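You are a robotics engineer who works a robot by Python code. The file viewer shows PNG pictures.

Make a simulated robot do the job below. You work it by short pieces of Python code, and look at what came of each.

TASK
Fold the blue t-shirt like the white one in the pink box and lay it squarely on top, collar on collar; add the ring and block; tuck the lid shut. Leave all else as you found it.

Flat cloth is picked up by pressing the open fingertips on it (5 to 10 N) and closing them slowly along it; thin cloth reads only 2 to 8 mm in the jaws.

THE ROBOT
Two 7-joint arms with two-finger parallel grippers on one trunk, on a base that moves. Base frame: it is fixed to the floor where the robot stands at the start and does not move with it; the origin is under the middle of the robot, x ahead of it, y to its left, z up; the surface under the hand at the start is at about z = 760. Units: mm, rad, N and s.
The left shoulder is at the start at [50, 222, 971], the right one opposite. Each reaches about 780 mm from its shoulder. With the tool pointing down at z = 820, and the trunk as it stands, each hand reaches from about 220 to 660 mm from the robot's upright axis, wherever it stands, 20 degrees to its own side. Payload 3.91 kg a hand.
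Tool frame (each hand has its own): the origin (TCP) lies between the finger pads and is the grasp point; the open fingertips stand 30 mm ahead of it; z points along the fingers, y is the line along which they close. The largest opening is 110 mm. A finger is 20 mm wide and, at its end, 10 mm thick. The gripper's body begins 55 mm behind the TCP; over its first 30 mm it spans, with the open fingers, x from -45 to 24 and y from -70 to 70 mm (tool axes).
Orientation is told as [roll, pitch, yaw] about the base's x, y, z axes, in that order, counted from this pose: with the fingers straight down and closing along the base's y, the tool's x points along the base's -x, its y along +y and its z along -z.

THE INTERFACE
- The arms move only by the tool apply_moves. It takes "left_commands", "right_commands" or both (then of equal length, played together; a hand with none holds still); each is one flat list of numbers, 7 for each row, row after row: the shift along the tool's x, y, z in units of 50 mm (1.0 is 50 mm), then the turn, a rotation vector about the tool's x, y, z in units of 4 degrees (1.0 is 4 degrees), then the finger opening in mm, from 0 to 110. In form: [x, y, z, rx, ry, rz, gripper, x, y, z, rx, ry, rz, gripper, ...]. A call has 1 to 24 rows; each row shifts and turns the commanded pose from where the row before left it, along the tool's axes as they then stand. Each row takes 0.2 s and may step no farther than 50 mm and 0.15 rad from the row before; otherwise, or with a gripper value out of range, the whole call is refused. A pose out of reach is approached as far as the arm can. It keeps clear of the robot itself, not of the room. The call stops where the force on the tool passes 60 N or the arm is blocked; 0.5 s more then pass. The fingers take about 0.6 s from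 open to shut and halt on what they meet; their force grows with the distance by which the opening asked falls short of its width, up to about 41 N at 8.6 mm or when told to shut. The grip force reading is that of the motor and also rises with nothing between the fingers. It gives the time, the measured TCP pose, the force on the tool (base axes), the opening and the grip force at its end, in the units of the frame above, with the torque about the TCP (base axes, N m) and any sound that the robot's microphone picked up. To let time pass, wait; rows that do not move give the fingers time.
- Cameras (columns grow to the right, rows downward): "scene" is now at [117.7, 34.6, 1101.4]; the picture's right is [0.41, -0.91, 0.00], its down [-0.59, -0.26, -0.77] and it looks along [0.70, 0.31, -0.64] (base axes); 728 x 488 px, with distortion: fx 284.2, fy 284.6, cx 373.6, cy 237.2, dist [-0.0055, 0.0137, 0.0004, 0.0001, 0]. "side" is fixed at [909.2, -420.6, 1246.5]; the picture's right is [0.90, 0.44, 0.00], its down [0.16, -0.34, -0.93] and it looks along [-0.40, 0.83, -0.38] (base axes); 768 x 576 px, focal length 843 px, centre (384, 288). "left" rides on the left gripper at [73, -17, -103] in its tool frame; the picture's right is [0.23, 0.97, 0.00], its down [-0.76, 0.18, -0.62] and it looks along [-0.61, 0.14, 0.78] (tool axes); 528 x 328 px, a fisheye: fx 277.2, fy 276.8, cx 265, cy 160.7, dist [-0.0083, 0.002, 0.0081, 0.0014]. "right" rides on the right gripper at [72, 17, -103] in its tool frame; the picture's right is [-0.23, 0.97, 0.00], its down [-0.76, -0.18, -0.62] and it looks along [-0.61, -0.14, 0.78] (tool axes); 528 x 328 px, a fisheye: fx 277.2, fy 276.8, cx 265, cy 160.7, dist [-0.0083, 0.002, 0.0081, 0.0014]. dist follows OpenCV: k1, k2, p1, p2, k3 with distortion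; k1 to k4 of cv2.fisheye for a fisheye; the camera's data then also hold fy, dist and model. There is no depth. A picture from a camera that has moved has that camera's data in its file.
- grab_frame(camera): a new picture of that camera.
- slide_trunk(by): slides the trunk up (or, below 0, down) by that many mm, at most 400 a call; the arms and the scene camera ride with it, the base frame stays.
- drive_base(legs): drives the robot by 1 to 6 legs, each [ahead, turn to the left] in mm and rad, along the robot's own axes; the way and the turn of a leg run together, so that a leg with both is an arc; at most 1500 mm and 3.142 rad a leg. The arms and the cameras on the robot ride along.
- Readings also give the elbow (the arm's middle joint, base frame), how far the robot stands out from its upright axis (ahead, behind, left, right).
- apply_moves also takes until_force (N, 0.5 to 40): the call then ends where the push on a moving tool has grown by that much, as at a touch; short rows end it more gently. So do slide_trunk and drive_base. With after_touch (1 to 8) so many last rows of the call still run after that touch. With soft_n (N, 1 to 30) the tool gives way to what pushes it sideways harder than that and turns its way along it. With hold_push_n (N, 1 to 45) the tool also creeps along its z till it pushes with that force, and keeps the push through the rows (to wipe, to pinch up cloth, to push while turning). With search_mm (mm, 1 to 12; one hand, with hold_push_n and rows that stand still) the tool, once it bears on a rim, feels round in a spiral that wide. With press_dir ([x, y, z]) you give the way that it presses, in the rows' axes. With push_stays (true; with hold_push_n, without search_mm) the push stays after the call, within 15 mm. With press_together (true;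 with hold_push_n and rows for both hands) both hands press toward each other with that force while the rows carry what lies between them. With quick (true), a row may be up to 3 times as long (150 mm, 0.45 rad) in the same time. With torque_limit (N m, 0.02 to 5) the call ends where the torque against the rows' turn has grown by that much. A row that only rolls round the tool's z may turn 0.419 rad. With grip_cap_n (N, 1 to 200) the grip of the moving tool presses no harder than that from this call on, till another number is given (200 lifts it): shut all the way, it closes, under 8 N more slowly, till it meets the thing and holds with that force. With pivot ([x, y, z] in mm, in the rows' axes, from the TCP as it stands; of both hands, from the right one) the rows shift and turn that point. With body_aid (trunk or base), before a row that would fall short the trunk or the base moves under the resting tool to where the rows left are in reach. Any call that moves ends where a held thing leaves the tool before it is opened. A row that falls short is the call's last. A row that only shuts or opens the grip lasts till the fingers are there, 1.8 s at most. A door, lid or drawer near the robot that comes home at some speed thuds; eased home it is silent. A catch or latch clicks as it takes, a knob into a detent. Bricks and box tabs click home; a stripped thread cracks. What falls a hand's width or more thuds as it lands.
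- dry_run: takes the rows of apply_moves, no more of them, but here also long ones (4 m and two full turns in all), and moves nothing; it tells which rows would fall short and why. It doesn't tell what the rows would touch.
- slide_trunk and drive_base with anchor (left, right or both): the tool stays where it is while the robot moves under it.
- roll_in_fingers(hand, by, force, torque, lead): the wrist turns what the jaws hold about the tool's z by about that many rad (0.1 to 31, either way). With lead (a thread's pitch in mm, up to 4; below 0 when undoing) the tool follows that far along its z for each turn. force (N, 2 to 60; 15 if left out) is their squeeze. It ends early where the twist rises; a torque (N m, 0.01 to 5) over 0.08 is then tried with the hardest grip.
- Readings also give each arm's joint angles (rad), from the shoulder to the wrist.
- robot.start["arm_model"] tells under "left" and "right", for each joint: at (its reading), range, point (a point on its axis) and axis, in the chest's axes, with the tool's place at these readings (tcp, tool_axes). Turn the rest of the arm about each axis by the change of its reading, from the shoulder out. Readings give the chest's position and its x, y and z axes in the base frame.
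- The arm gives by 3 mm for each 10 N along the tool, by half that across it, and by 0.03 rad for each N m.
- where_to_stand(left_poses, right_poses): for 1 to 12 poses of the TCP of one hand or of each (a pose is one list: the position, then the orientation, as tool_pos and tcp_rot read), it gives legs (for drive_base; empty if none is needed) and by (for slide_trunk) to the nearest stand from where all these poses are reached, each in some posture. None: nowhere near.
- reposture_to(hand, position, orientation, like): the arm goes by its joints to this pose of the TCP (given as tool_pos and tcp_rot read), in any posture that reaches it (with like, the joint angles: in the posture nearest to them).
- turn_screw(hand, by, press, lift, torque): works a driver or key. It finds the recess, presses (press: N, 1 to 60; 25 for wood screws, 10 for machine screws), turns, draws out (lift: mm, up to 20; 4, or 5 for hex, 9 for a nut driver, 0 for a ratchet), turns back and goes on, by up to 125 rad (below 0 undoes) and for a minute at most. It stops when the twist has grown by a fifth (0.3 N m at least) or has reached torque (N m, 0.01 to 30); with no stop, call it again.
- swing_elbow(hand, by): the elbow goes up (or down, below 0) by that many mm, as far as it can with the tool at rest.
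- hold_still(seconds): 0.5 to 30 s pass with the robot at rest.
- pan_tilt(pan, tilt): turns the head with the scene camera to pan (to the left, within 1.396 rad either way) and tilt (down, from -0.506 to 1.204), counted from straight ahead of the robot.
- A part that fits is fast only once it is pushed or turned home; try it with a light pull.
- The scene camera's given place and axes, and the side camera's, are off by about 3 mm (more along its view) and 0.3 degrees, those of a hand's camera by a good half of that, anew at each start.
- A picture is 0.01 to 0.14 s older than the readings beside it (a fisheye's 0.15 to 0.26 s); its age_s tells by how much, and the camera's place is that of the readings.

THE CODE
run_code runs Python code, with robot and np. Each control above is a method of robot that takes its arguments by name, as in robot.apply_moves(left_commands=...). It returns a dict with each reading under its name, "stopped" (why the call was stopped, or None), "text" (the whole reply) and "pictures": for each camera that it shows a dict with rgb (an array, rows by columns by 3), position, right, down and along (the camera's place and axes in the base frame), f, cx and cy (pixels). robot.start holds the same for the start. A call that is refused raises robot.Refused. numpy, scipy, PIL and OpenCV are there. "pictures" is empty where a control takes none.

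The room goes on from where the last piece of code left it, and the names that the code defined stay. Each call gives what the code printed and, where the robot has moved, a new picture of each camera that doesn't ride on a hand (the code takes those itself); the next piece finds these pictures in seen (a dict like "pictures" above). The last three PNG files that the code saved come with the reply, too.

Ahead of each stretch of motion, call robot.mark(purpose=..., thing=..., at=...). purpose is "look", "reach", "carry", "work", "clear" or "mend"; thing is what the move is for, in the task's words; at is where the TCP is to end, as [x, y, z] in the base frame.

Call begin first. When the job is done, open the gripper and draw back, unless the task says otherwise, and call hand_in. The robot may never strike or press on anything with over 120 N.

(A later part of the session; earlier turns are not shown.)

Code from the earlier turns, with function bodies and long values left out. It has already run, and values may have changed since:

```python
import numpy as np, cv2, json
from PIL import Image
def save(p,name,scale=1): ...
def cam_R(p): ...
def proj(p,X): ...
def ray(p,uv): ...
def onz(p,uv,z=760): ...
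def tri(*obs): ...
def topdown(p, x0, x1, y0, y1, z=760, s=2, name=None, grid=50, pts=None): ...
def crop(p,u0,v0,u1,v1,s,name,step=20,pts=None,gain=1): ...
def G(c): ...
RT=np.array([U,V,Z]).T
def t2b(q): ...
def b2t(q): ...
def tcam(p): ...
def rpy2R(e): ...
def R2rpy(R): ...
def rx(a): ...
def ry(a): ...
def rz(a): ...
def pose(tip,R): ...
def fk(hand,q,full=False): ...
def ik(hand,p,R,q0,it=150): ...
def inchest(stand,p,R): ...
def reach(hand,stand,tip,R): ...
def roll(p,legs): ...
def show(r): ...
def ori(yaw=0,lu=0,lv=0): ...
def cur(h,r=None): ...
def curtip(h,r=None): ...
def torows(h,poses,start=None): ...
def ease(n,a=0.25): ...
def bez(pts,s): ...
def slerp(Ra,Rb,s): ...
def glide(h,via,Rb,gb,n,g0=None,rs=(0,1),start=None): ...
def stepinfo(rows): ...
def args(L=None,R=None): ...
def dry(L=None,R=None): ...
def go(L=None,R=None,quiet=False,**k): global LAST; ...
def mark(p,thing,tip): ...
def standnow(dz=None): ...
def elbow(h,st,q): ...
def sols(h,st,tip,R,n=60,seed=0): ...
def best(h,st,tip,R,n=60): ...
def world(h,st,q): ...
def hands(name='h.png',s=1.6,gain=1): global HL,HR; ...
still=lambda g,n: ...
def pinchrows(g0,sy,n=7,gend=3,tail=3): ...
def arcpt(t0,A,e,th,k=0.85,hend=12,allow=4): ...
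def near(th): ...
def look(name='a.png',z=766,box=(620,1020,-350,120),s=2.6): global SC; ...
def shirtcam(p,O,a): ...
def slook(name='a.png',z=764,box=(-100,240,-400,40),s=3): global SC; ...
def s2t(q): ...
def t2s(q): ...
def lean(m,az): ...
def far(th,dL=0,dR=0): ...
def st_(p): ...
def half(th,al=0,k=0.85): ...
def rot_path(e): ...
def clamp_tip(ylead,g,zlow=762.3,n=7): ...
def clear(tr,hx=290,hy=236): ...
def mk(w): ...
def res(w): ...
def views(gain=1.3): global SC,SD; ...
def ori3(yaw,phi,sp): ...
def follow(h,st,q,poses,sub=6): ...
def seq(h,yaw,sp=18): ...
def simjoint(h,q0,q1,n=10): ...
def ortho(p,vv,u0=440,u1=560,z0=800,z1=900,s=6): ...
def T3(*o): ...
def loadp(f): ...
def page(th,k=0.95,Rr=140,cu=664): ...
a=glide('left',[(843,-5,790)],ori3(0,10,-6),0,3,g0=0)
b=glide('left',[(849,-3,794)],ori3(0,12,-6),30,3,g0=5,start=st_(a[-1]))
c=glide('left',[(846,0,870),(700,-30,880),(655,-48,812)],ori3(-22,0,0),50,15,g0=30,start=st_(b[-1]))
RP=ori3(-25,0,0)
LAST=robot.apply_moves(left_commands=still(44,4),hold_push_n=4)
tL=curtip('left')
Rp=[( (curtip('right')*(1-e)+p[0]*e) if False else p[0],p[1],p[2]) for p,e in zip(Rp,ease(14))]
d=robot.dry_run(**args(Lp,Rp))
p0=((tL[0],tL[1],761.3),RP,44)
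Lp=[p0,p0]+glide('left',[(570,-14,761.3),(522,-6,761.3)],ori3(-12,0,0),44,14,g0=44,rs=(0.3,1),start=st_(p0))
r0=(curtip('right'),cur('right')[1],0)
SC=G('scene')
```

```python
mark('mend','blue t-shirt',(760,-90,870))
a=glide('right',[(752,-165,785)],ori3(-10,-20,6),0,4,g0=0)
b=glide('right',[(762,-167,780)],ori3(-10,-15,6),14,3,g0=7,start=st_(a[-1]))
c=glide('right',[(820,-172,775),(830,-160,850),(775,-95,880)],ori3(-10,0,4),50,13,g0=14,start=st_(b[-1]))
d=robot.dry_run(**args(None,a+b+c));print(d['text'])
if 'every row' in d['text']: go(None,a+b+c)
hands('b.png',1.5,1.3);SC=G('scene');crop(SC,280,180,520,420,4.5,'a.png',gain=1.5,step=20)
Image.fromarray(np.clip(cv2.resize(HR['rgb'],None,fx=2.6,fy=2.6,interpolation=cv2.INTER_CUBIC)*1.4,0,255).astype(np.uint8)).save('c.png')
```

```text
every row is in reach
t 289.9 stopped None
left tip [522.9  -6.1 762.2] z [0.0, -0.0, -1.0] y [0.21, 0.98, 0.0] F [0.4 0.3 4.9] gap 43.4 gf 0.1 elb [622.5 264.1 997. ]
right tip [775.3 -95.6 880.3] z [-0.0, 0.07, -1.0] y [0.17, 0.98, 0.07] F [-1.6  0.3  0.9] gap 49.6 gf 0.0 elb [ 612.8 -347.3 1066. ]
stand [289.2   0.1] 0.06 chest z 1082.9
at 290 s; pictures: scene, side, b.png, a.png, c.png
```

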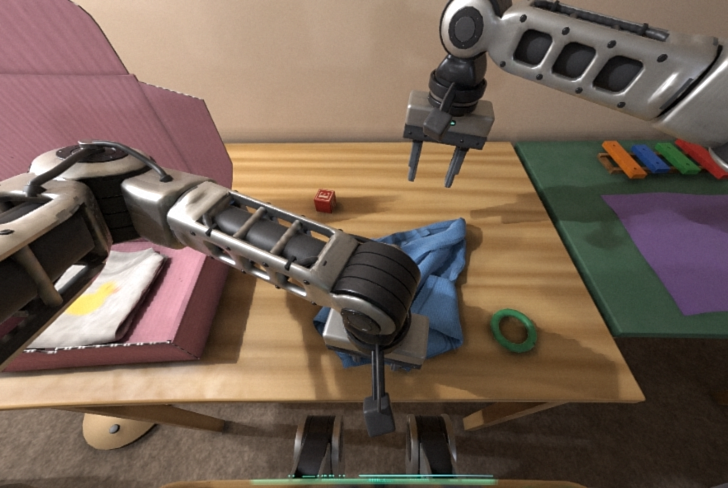

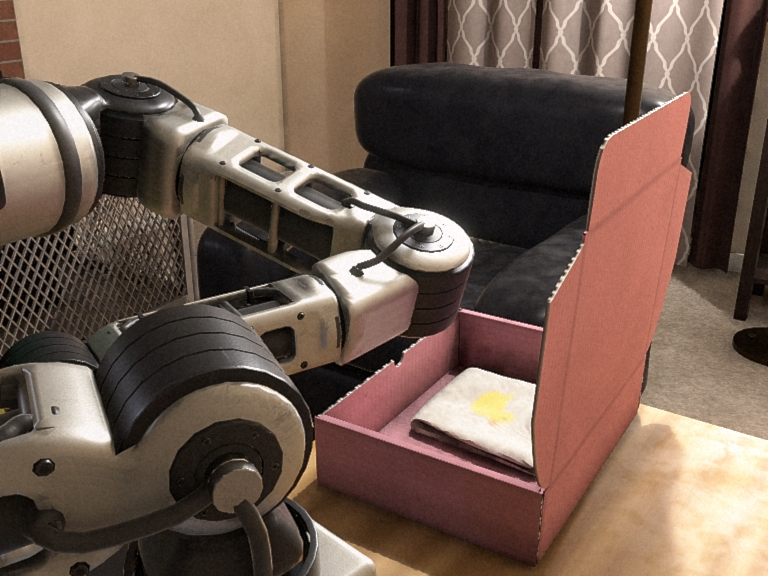

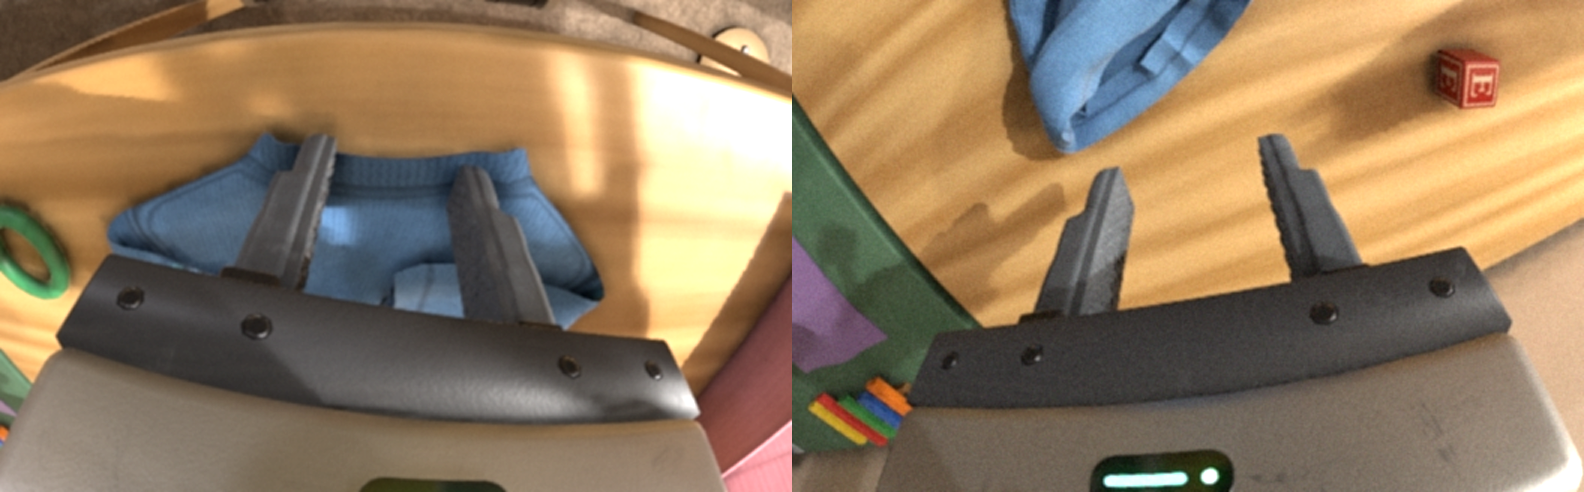

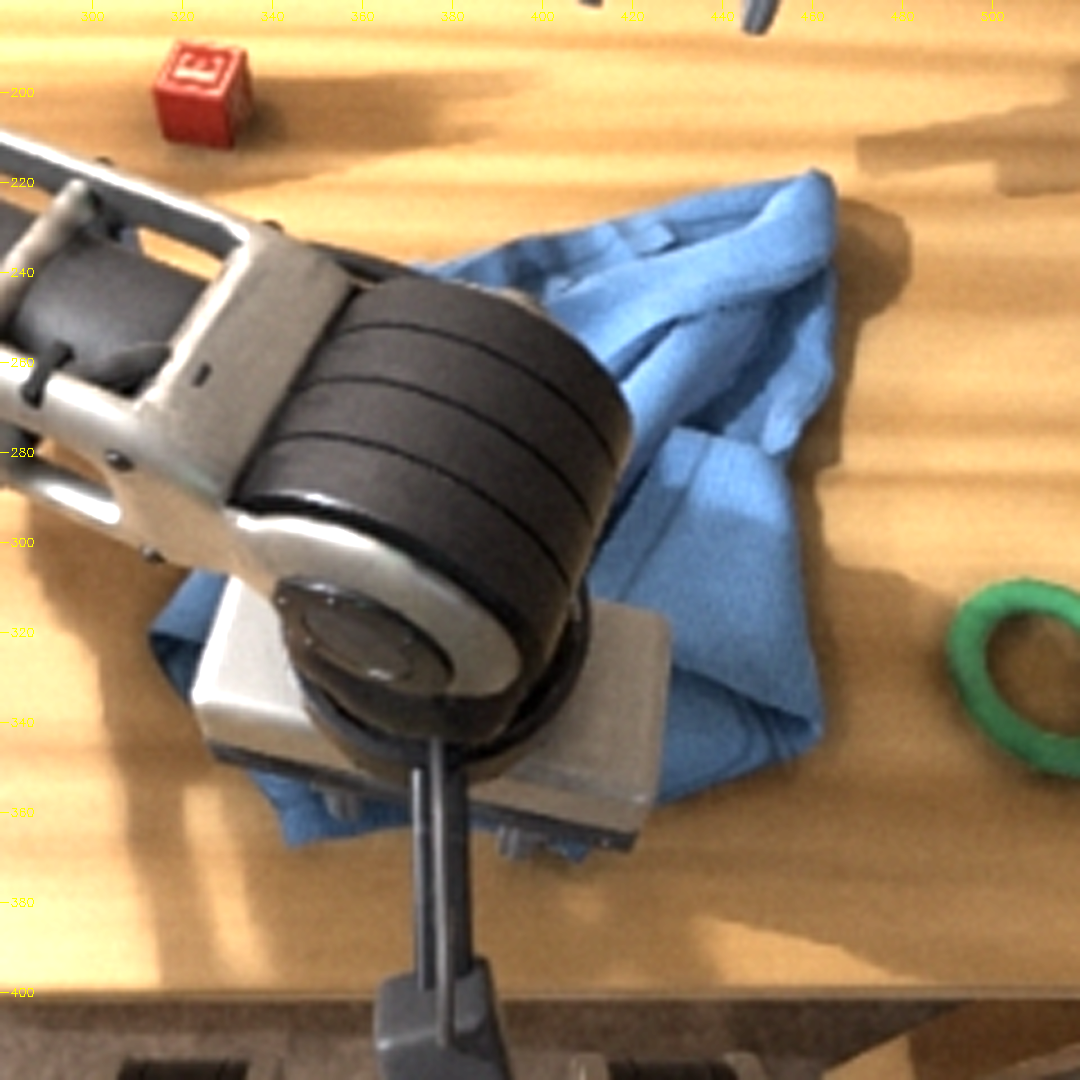

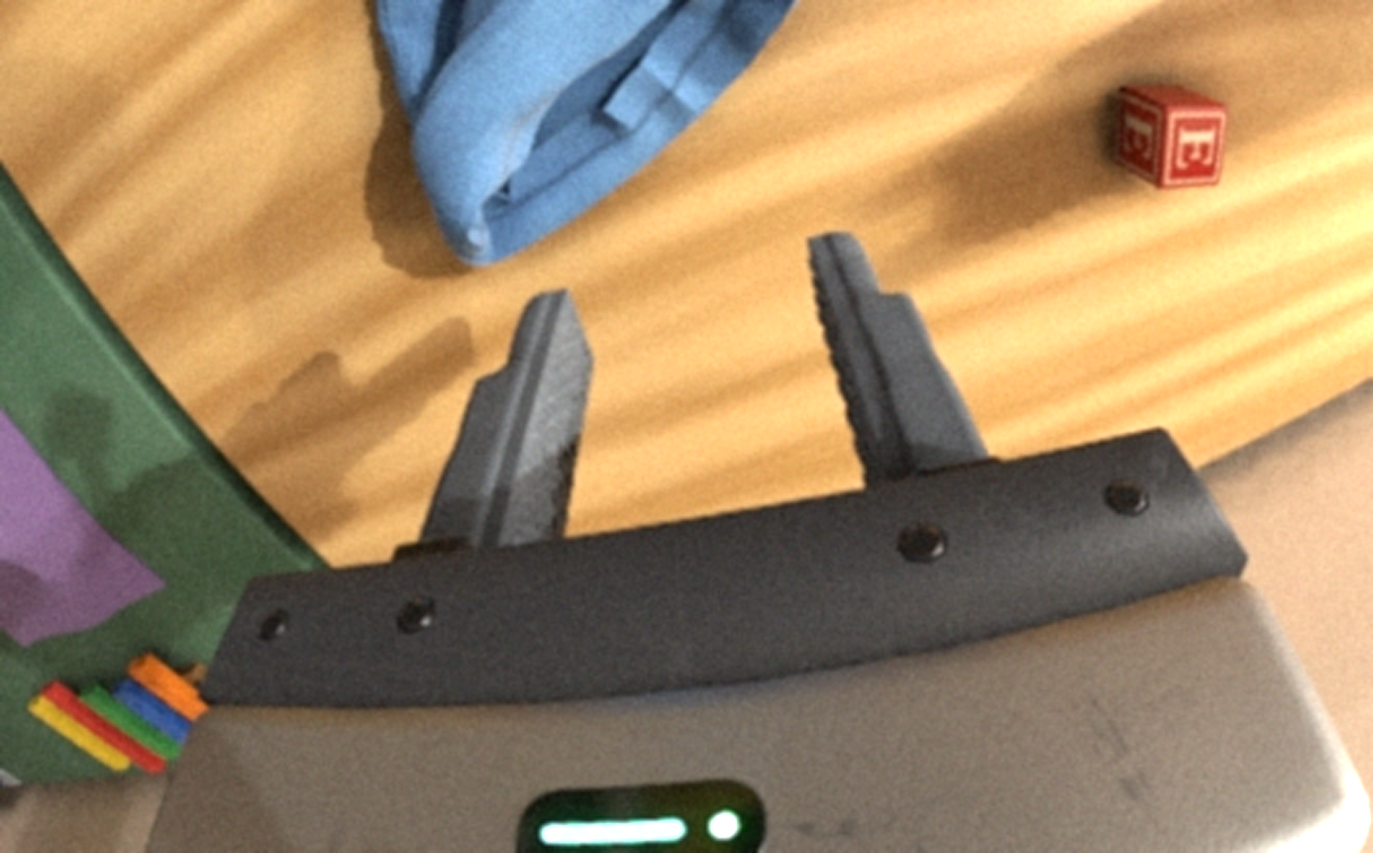

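```python
sh=onz(tcam(SC),[(313,320),(462,341),(343,366),(409,369)],766);print(np.round(sh))
mark('mend','blue t-shirt',(565,-20,810))
Lp=glide('left',[(523,-6,830),(570,70,850),(580,78,825)],ori3(-100,0,0),38,17,rs=(0.1,1))
Rp=glide('right',[(650,-130,885),(555,-120,860),(552,-118,825)],ori3(80,0,0),38,17,rs=(0.0,0.95))
kw=args(Lp,Rp);d=robot.dry_run(**kw);print(d['text'],{k:stepinfo(v) for k,v in kw.items()})
if 'every row' in d['text']: go(Lp,Rp)
hands('b.png',1.5,1.3);SC=G('scene');crop(SC,280,200,520,400,4.5,'a.png',gain=1.5,step=20)
```

```text
[[ 582.   92.  766.]
 [ 549. -136.  766.]
 [ 514.   40.  766.]
 [ 510.  -54.  766.]]
every row is in reach {'left_commands': (np.float64(11.4), np.float64(0.134)), 'right_commands': (np.float64(19.2), np.float64(0.13))}
t 293.7 stopped None
left tip [580.1  77.8 823. ] z [-0.0, -0.0, -1.0] y [0.98, -0.17, -0.0] F [-1.8  0.4  0.1] gap 37.2 gf 0.2 elb [ 599.1  365.7 1065. ]
right tip [ 552.  -117.4  824.7] z [0.0, 0.0, -1.0] y [-0.98, 0.18, -0.0] F [-2.8 -0.2  1.3] gap 39.3 gf 0.1 elb [ 573.1 -405.9 1033. ]
stand [289.3   0.1] 0.06 chest z 1083.4
at 294 s; pictures: scene, side, b.png, a.png
```

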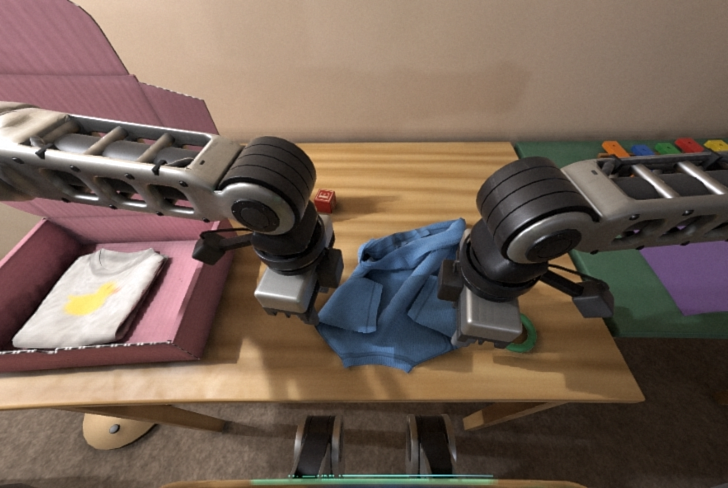

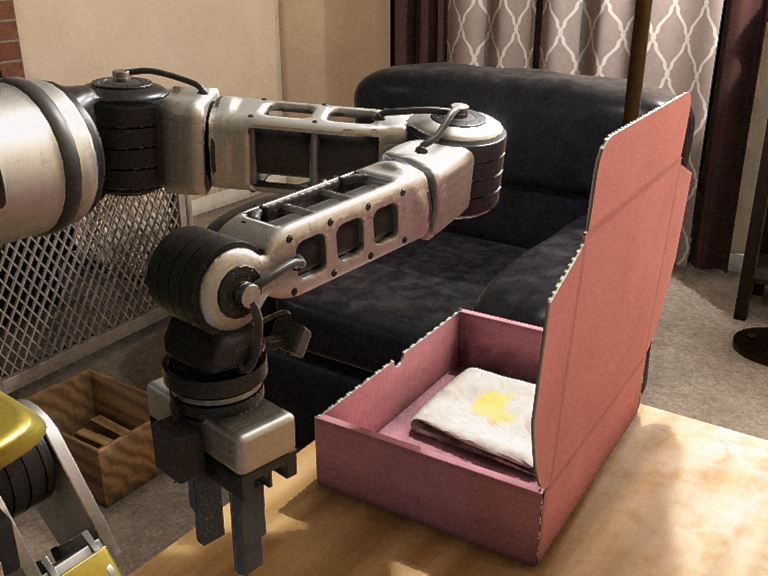

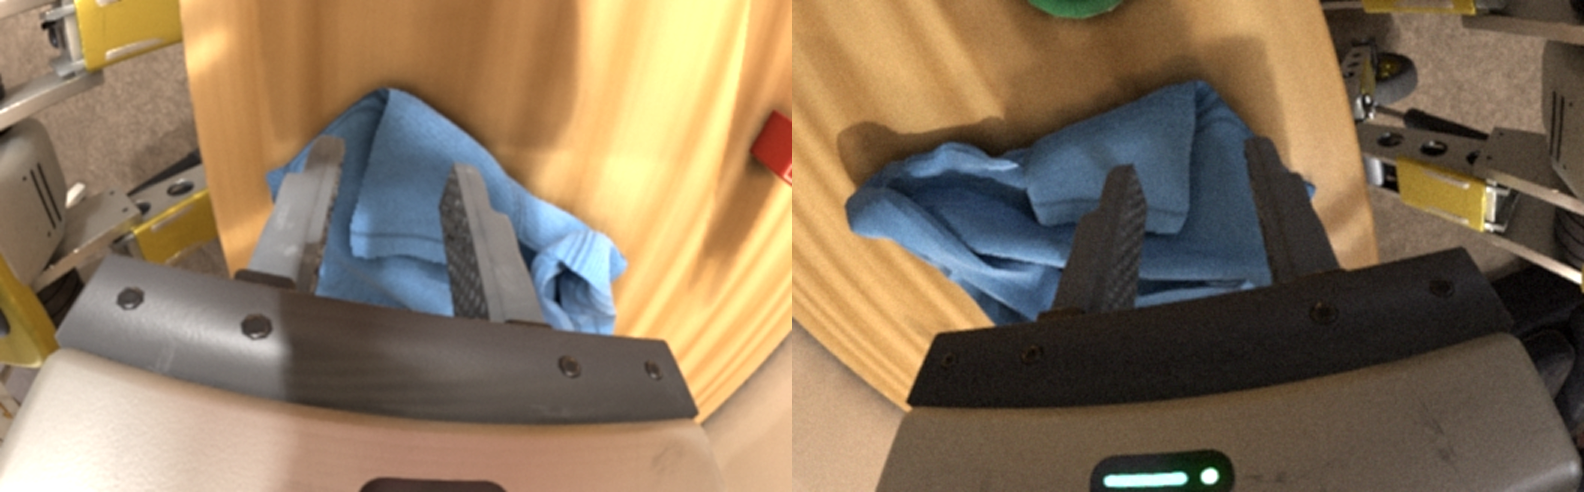

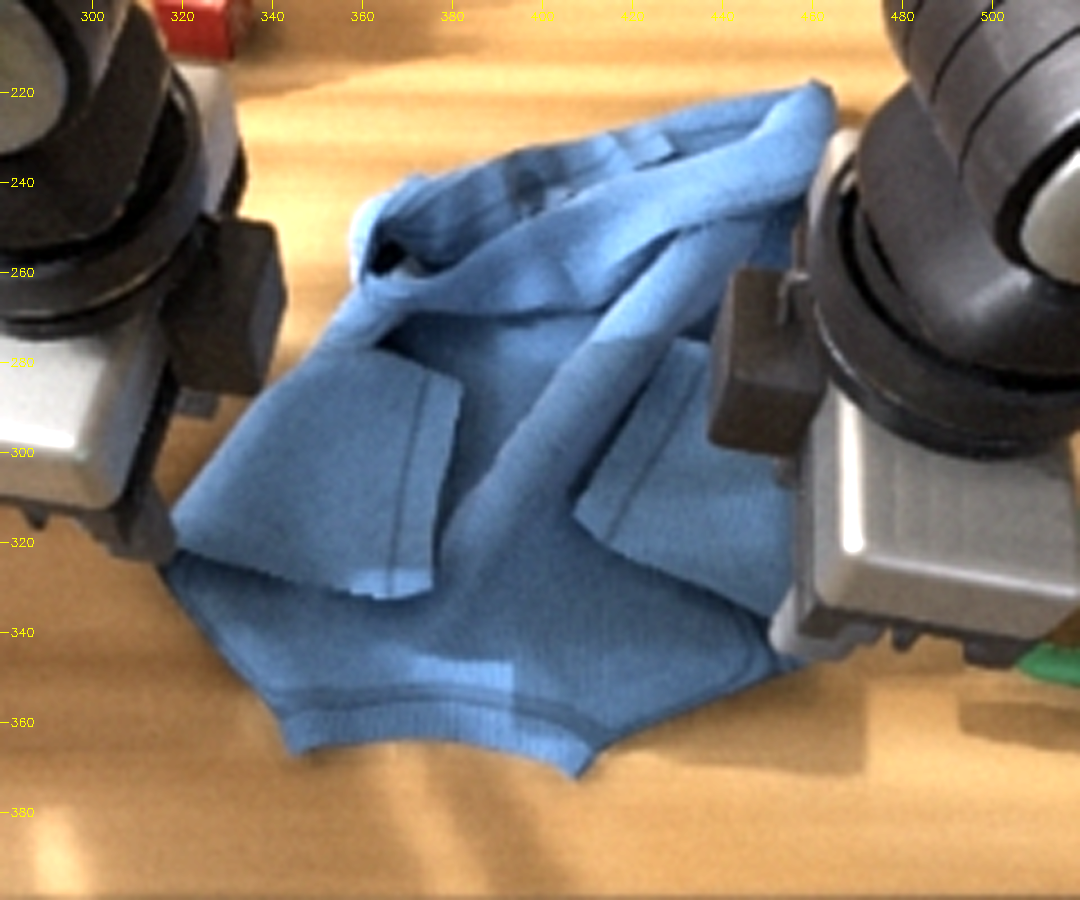

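```python
a=topdown(tcam(HL),500,660,0,130,z=765,s=5,grid=20);b=topdown(tcam(HR),480,640,-170,-40,z=765,s=5,grid=20)
Image.fromarray(np.clip(np.hstack([a*1.0,b*1.5]),0,255).astype(np.uint8)).save('a.png')
print(T3((SC,(317,316)),(HL,(260,59)))) 
print(T3((SC,(375,330)),(HL,(235,171))))
print(T3((SC,(407,314)),(HR,(259,154))))
```

```text
(array([581.,  89., 770.]), ([6.9, 6.9],))
(array([560.,  -5., 777.]), ([2.0, 2.0],))
(array([586., -56., 773.]), ([2.7, 2.7],))
at 294 s; pictures: a.png
```

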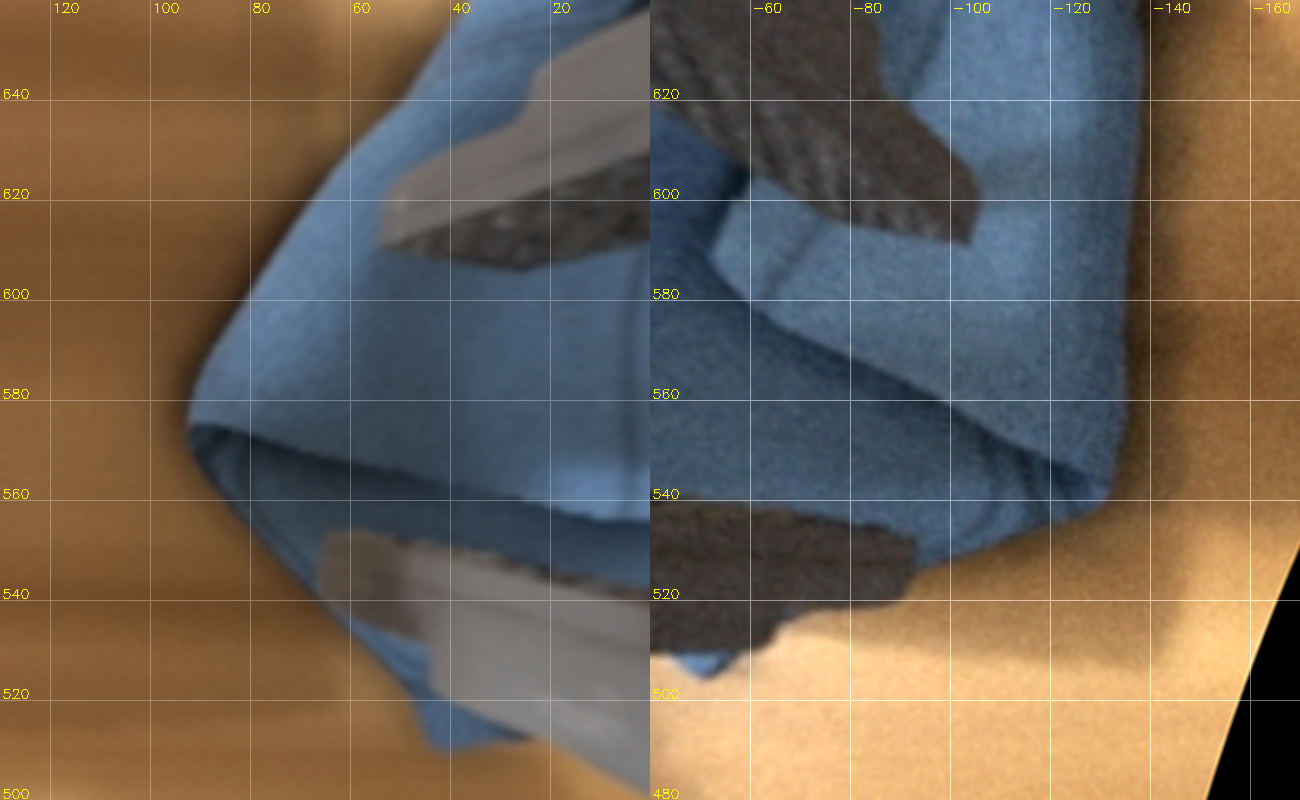

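```python
dL=np.array([0.866,-0.5,0]);dR=np.array([0.9986,0.052,0])
gL=np.array([544,77,0])+dL*22;gR=np.array([523,-107,0])+dR*22
Lp=glide('left',[(gL[0],gL[1],795),(gL[0],gL[1],765)],ori3(-120,0,0),44,7,rs=(0,0.7))
Rp=glide('right',[(gR[0],gR[1],795),(gR[0],gR[1],765)],ori3(93,0,0),44,7,rs=(0,0.7))
kw=args(Lp,Rp);d=robot.dry_run(**kw);print(d['text'],{k:stepinfo(v) for k,v in kw.items()})
go(Lp,Rp,quiet=True)
LAST=robot.apply_moves(left_commands=still(44,6),right_commands=still(44,6),hold_push_n=8);show(LAST)
hands('a.png',1.5,1.3)
if LAST['left_wrist_force'][2]>4 and LAST['right_wrist_force'][2]>4:
    LAST=robot.apply_moves(left_commands=pinchrows(44,-1,8,gend=5),right_commands=pinchrows(44,1,8,gend=5),hold_push_n=7);show(LAST)
    hands('b.png',1.5,1.3)
```

```text
every row is in reach {'left_commands': (np.float64(12.0), np.float64(0.095)), 'right_commands': (np.float64(11.8), np.float64(0.062))}
t 297.0 stopped None
left tip [563.1  66.1 763.7] z [0.0, 0.0, -1.0] y [0.87, -0.5, 0.0] F [-1.9  1.4  7.7] gap 44.2 gf 0.1 elb [ 604.9  347.4 1032. ]
right tip [ 544.3 -106.3  763.7] z [-0.0, -0.01, -1.0] y [-1.0, -0.05, 0.0] F [-2.9 -2.5  7.1] gap 45.1 gf 0.0 elb [ 574.  -391.6 1000. ]
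stand [289.2   0.1] 0.06 chest z 1083.5
t 299.4 stopped None
left tip [547.2  75.2 763.9] z [0.0, -0.0, -1.0] y [0.87, -0.5, 0.0] F [ 0.3 -1.6  7.1] gap 3.2 gf 40.9 elb [ 600.5  355.8 1030. ]
right tip [ 526.9 -106.9  763.8] z [0.0, -0.0, -1.0] y [-1.0, -0.05, -0.0] F [ 0.3 -1.   6.6] gap 3.1 gf 40.6 elb [ 572.9 -390.7  995. ]
stand [289.2   0.1] 0.06 chest z 1083.4
at 301 s; pictures: scene, side, a.png, b.png
```

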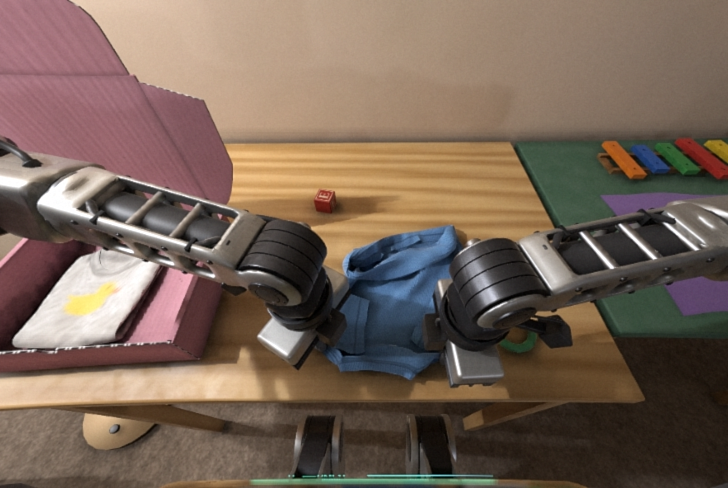

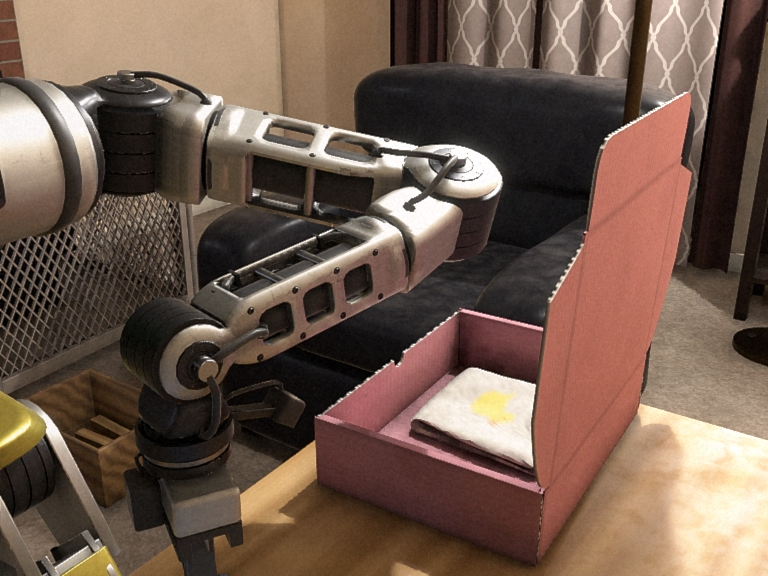

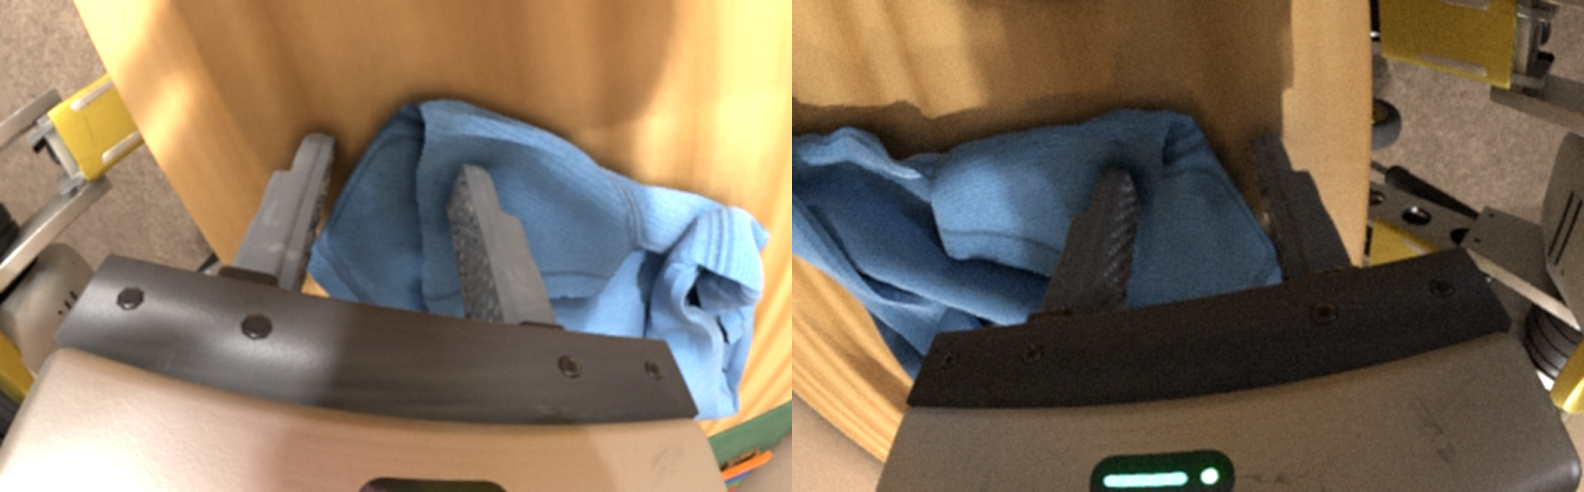

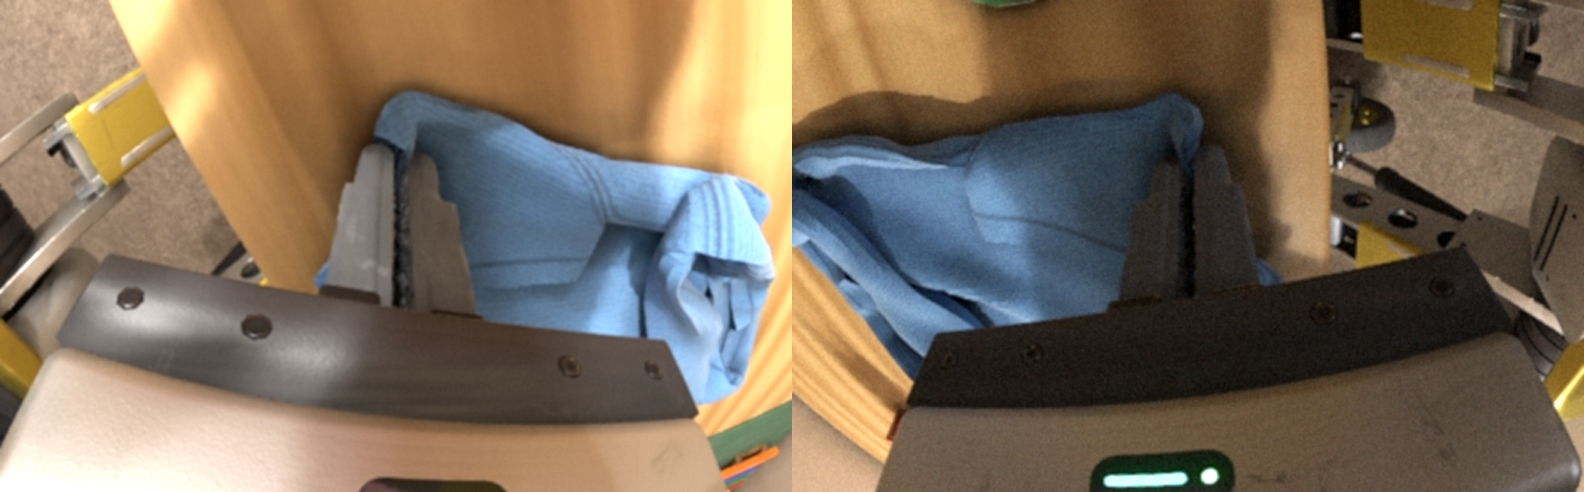

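```python
mark('mend','blue t-shirt',(640,-40,1135))
ax=-8;aa=rz(ax)@np.array([1,0,0.]);nn=rz(ax)@np.array([0,1,0.])
def two(c,z,phi,sep=176,sp=0,dy=6):
    c=np.array([c[0],c[1],z],float);M=RT@rz(ax)@RT.T
    return (c+nn*sep/2,M@ori3(-90-dy,phi,-sp)),(c-nn*sep/2,M@ori3(90+dy,phi,sp))
(l,Rl),(r_,Rr)=two((640,-38),1035,22)
Lp=glide('left',[(555,72,900),l],Rl,0,14,g0=0);Rp=glide('right',[(535,-108,900),r_],Rr,0,14,g0=0)
print([round(float(np.linalg.norm(a[0]-b[0]))) for a,b in zip(Lp,Rp)])
d=robot.dry_run(**args(Lp,Rp));print(d['text'])
if 'every row' in d['text']:
    go(Lp,Rp);LAST=robot.slide_trunk(by=100);show(LAST)
hands('b.png',1.5,1.3);SC=G('scene');crop(SC,250,60,530,360,3.4,'a.png',gain=1.5,step=20)
```

```text
[183, 183, 183, 182, 181, 181, 180, 179, 179, 178, 177, 176, 176, 176]
right hand would fall short: row 5 (row 5: joint 4 at its end (1 is at the shoulder); short by 28.0 mm and 0.035 rad; another posture of the arm reaches the last pose; with body_aid the robot looks for a place from which the rows are in reach)
at 303 s; pictures: scene, side, b.png, a.png
```

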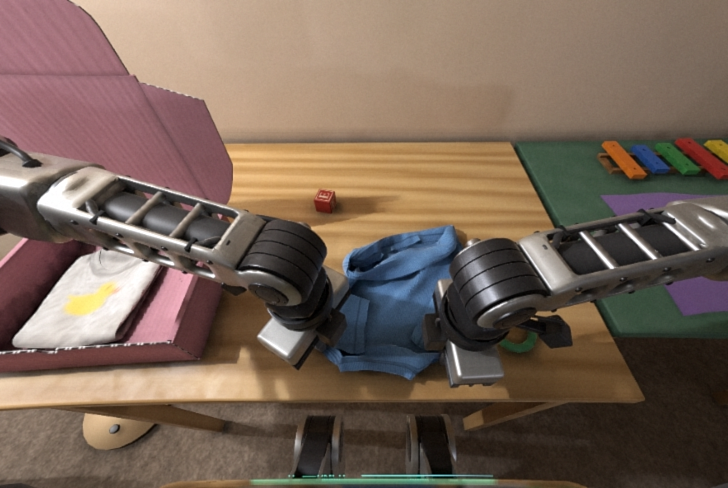

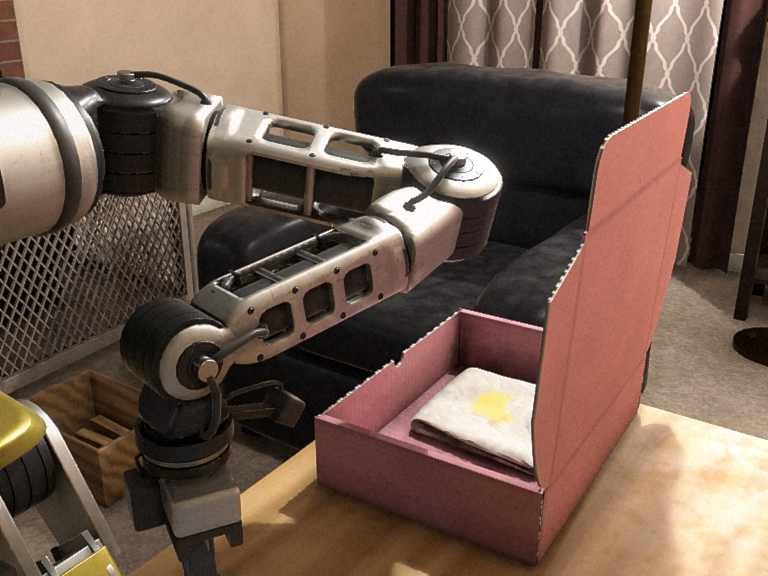

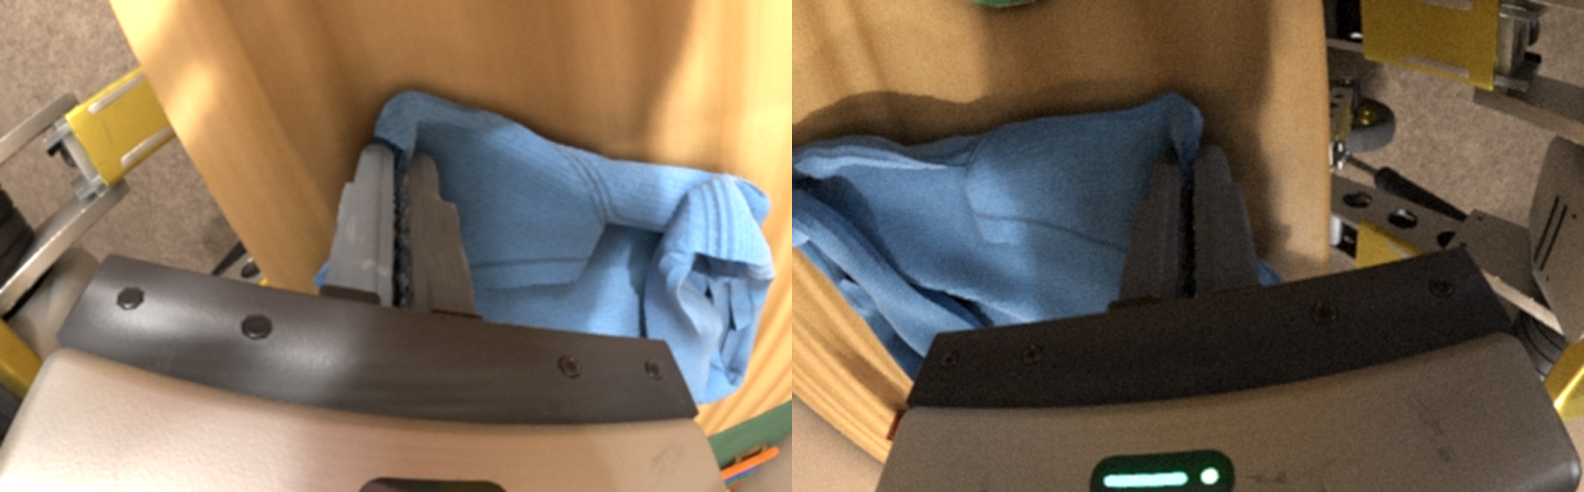

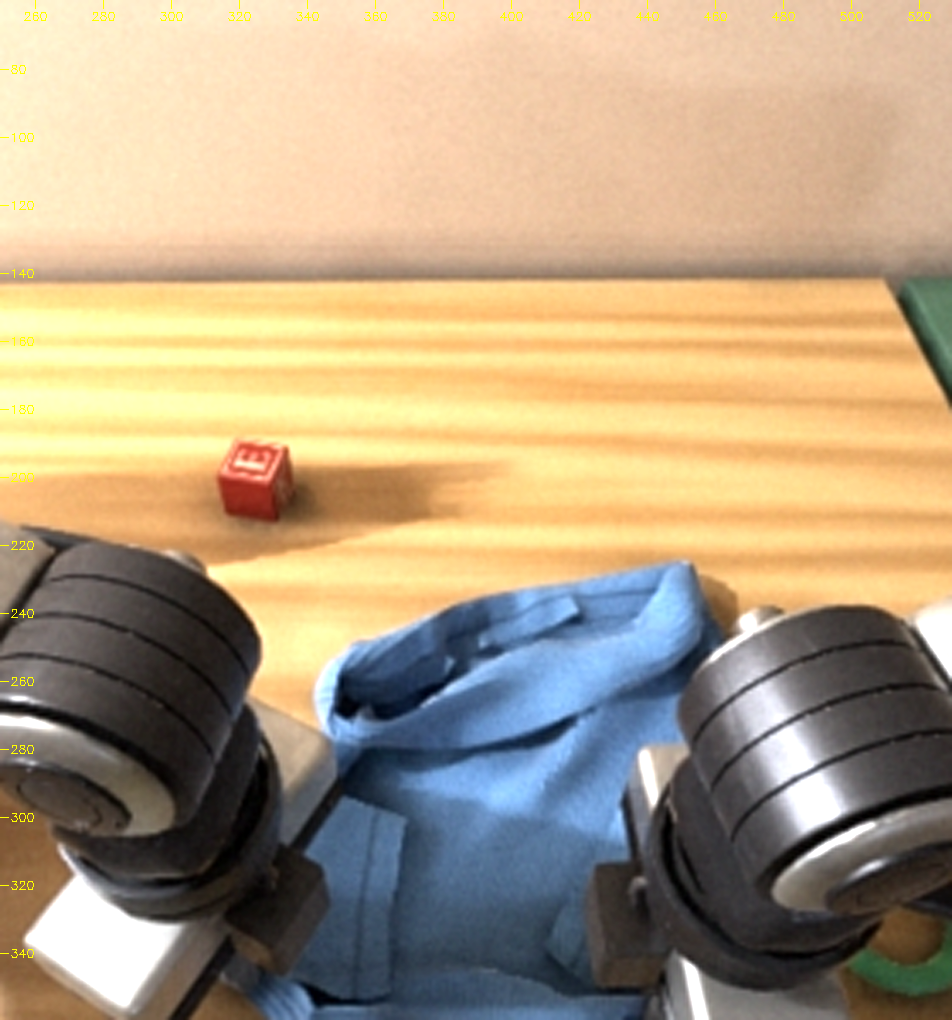

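```python
LAST=robot.slide_trunk(by=100);show(LAST)
(l,Rl),(r_,Rr)=two((690,-44),1135,22)
Lp=glide('left',[(640,58,970),l],Rl,0,14,g0=0,rs=(0.2,1));Rp=glide('right',[(618,-121,970),r_],Rr,0,14,g0=0,rs=(0.2,1))
print([round(float(np.linalg.norm(a[0]-b[0]))) for a,b in zip(Lp,Rp)])
d=robot.dry_run(**args(Lp,Rp));print(d['text'])
if 'every row' in d['text']: go(Lp,Rp)
hands('b.png',1.5,1.3);SC=G('scene');crop(SC,250,40,530,340,3.4,'a.png',gain=1.5,step=20)
```

```text
t 304.9 stopped None
left tip [546.5  75.8 861.3] z [-0.0, 0.0, -1.0] y [0.87, -0.5, -0.0] F [-0.7  0.1  0. ] gap 3.2 gf 40.9 elb [ 600.5  355.8 1130. ]
right tip [ 525.5 -107.6  861.1] z [-0.0, -0.01, -1.0] y [-1.0, -0.05, 0.0] F [-1.1 -0.5  1.2] gap 3.1 gf 41.3 elb [ 571.9 -390.9 1094. ]
stand [289.3   0.1] 0.06 chest z 1183.7
[184, 184, 183, 183, 182, 181, 180, 179, 178, 178, 177, 176, 176, 176]
every row is in reach
t 308.1 stopped None
left tip [ 702.1   42.9 1135.6] z [0.37, -0.05, -0.93] y [0.9, -0.23, 0.37] F [-0.6  0.2  0.4] gap 3.1 gf 40.8 elb [ 598.6  335.3 1279. ]
right tip [ 678.6 -131.1 1135.5] z [0.37, -0.06, -0.93] y [-0.93, 0.02, -0.37] F [-1.  -1.4  0.8] gap 3.1 gf 41.1 elb [ 567.  -398.7 1274. ]
stand [289.2   0.1] 0.06 chest z 1184.7
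at 311 s; pictures: scene, side, b.png, a.png
```

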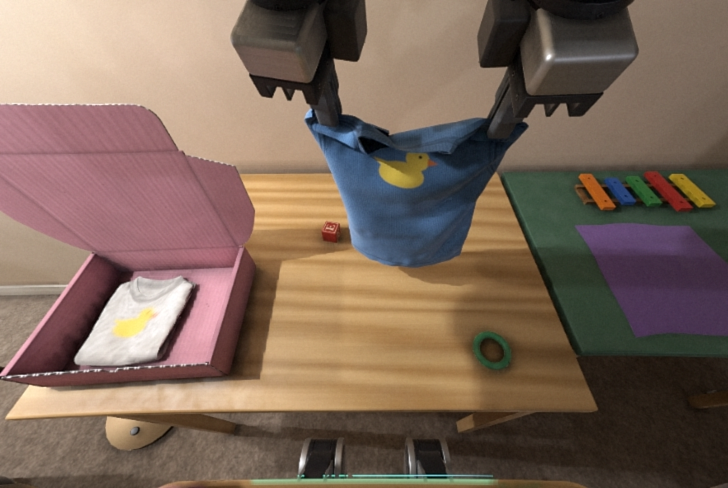

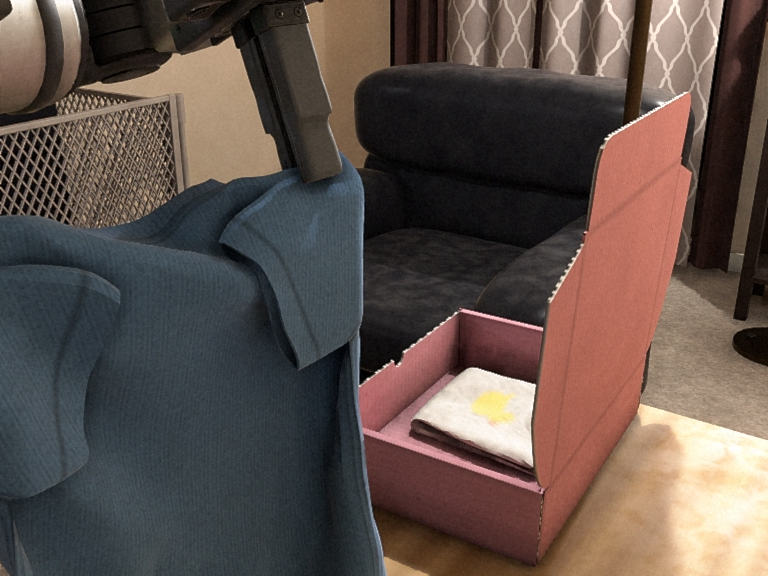

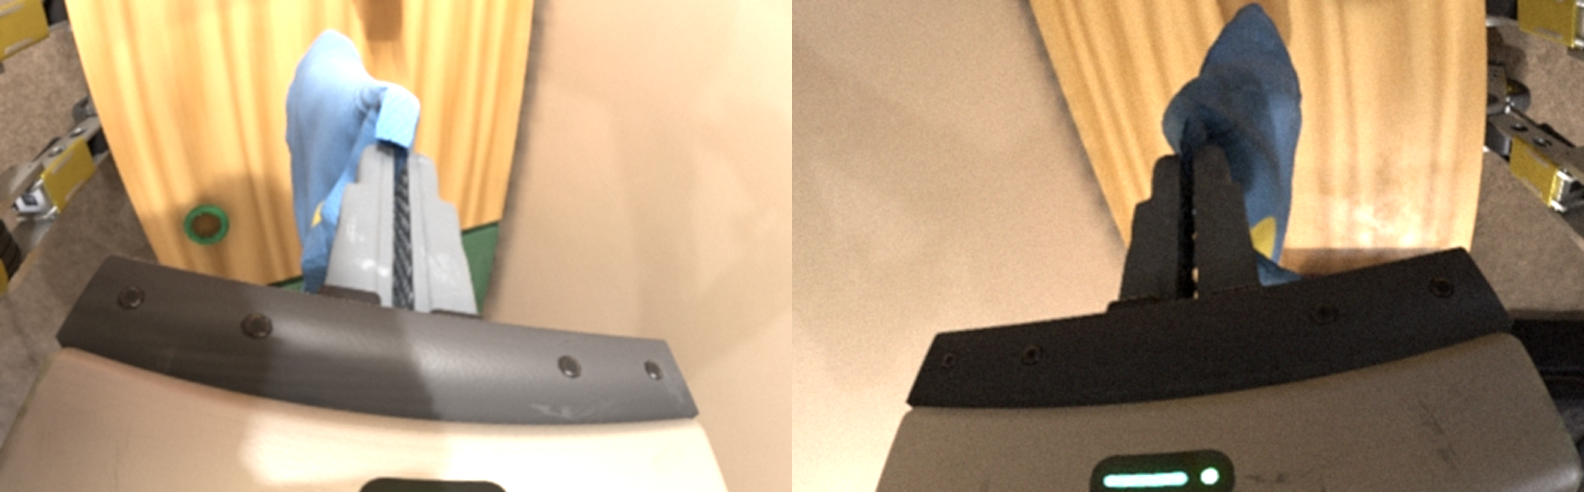

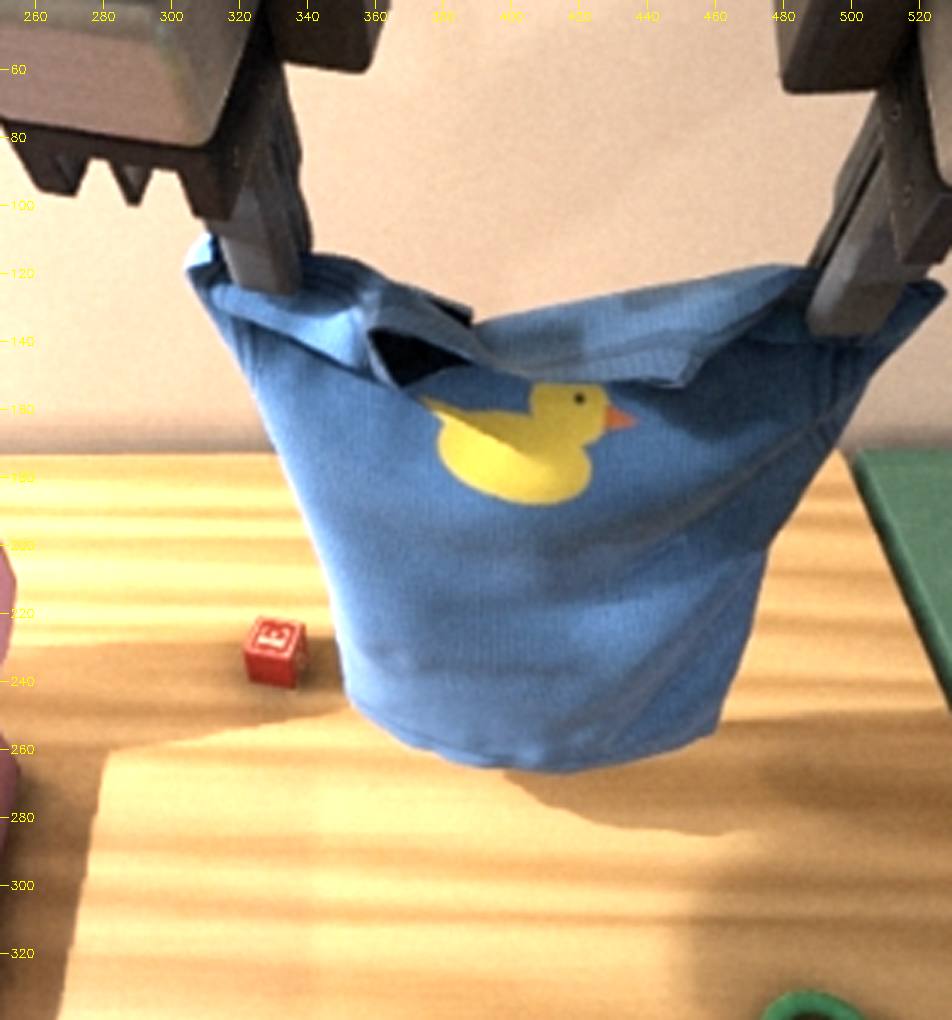

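```python
print(T3((SC,(352,245)),(HL,(221,20))),T3((SC,(461,250)),(HR,(308,3))))
print(T3((SC,(412,266)),(HL,(191,70))),T3((SC,(412,266)),(HR,(338,60))))
crop(SC,335,200,480,285,8,'a.png',step=10,gain=1.4)
crop(HL,170,0,300,200,5.5,'b.png',step=10,gain=0.9)
```

```text
(array([748.,  38., 844.]), ([1.6, 1.6],)) (array([ 713., -165.,  873.]), ([0.5, 0.5],))
(array([705., -65., 816.]), ([17.6, 17.6],)) (array([689., -74., 859.]), ([0.7, 0.7],))
at 311 s; pictures: a.png, b.png
```

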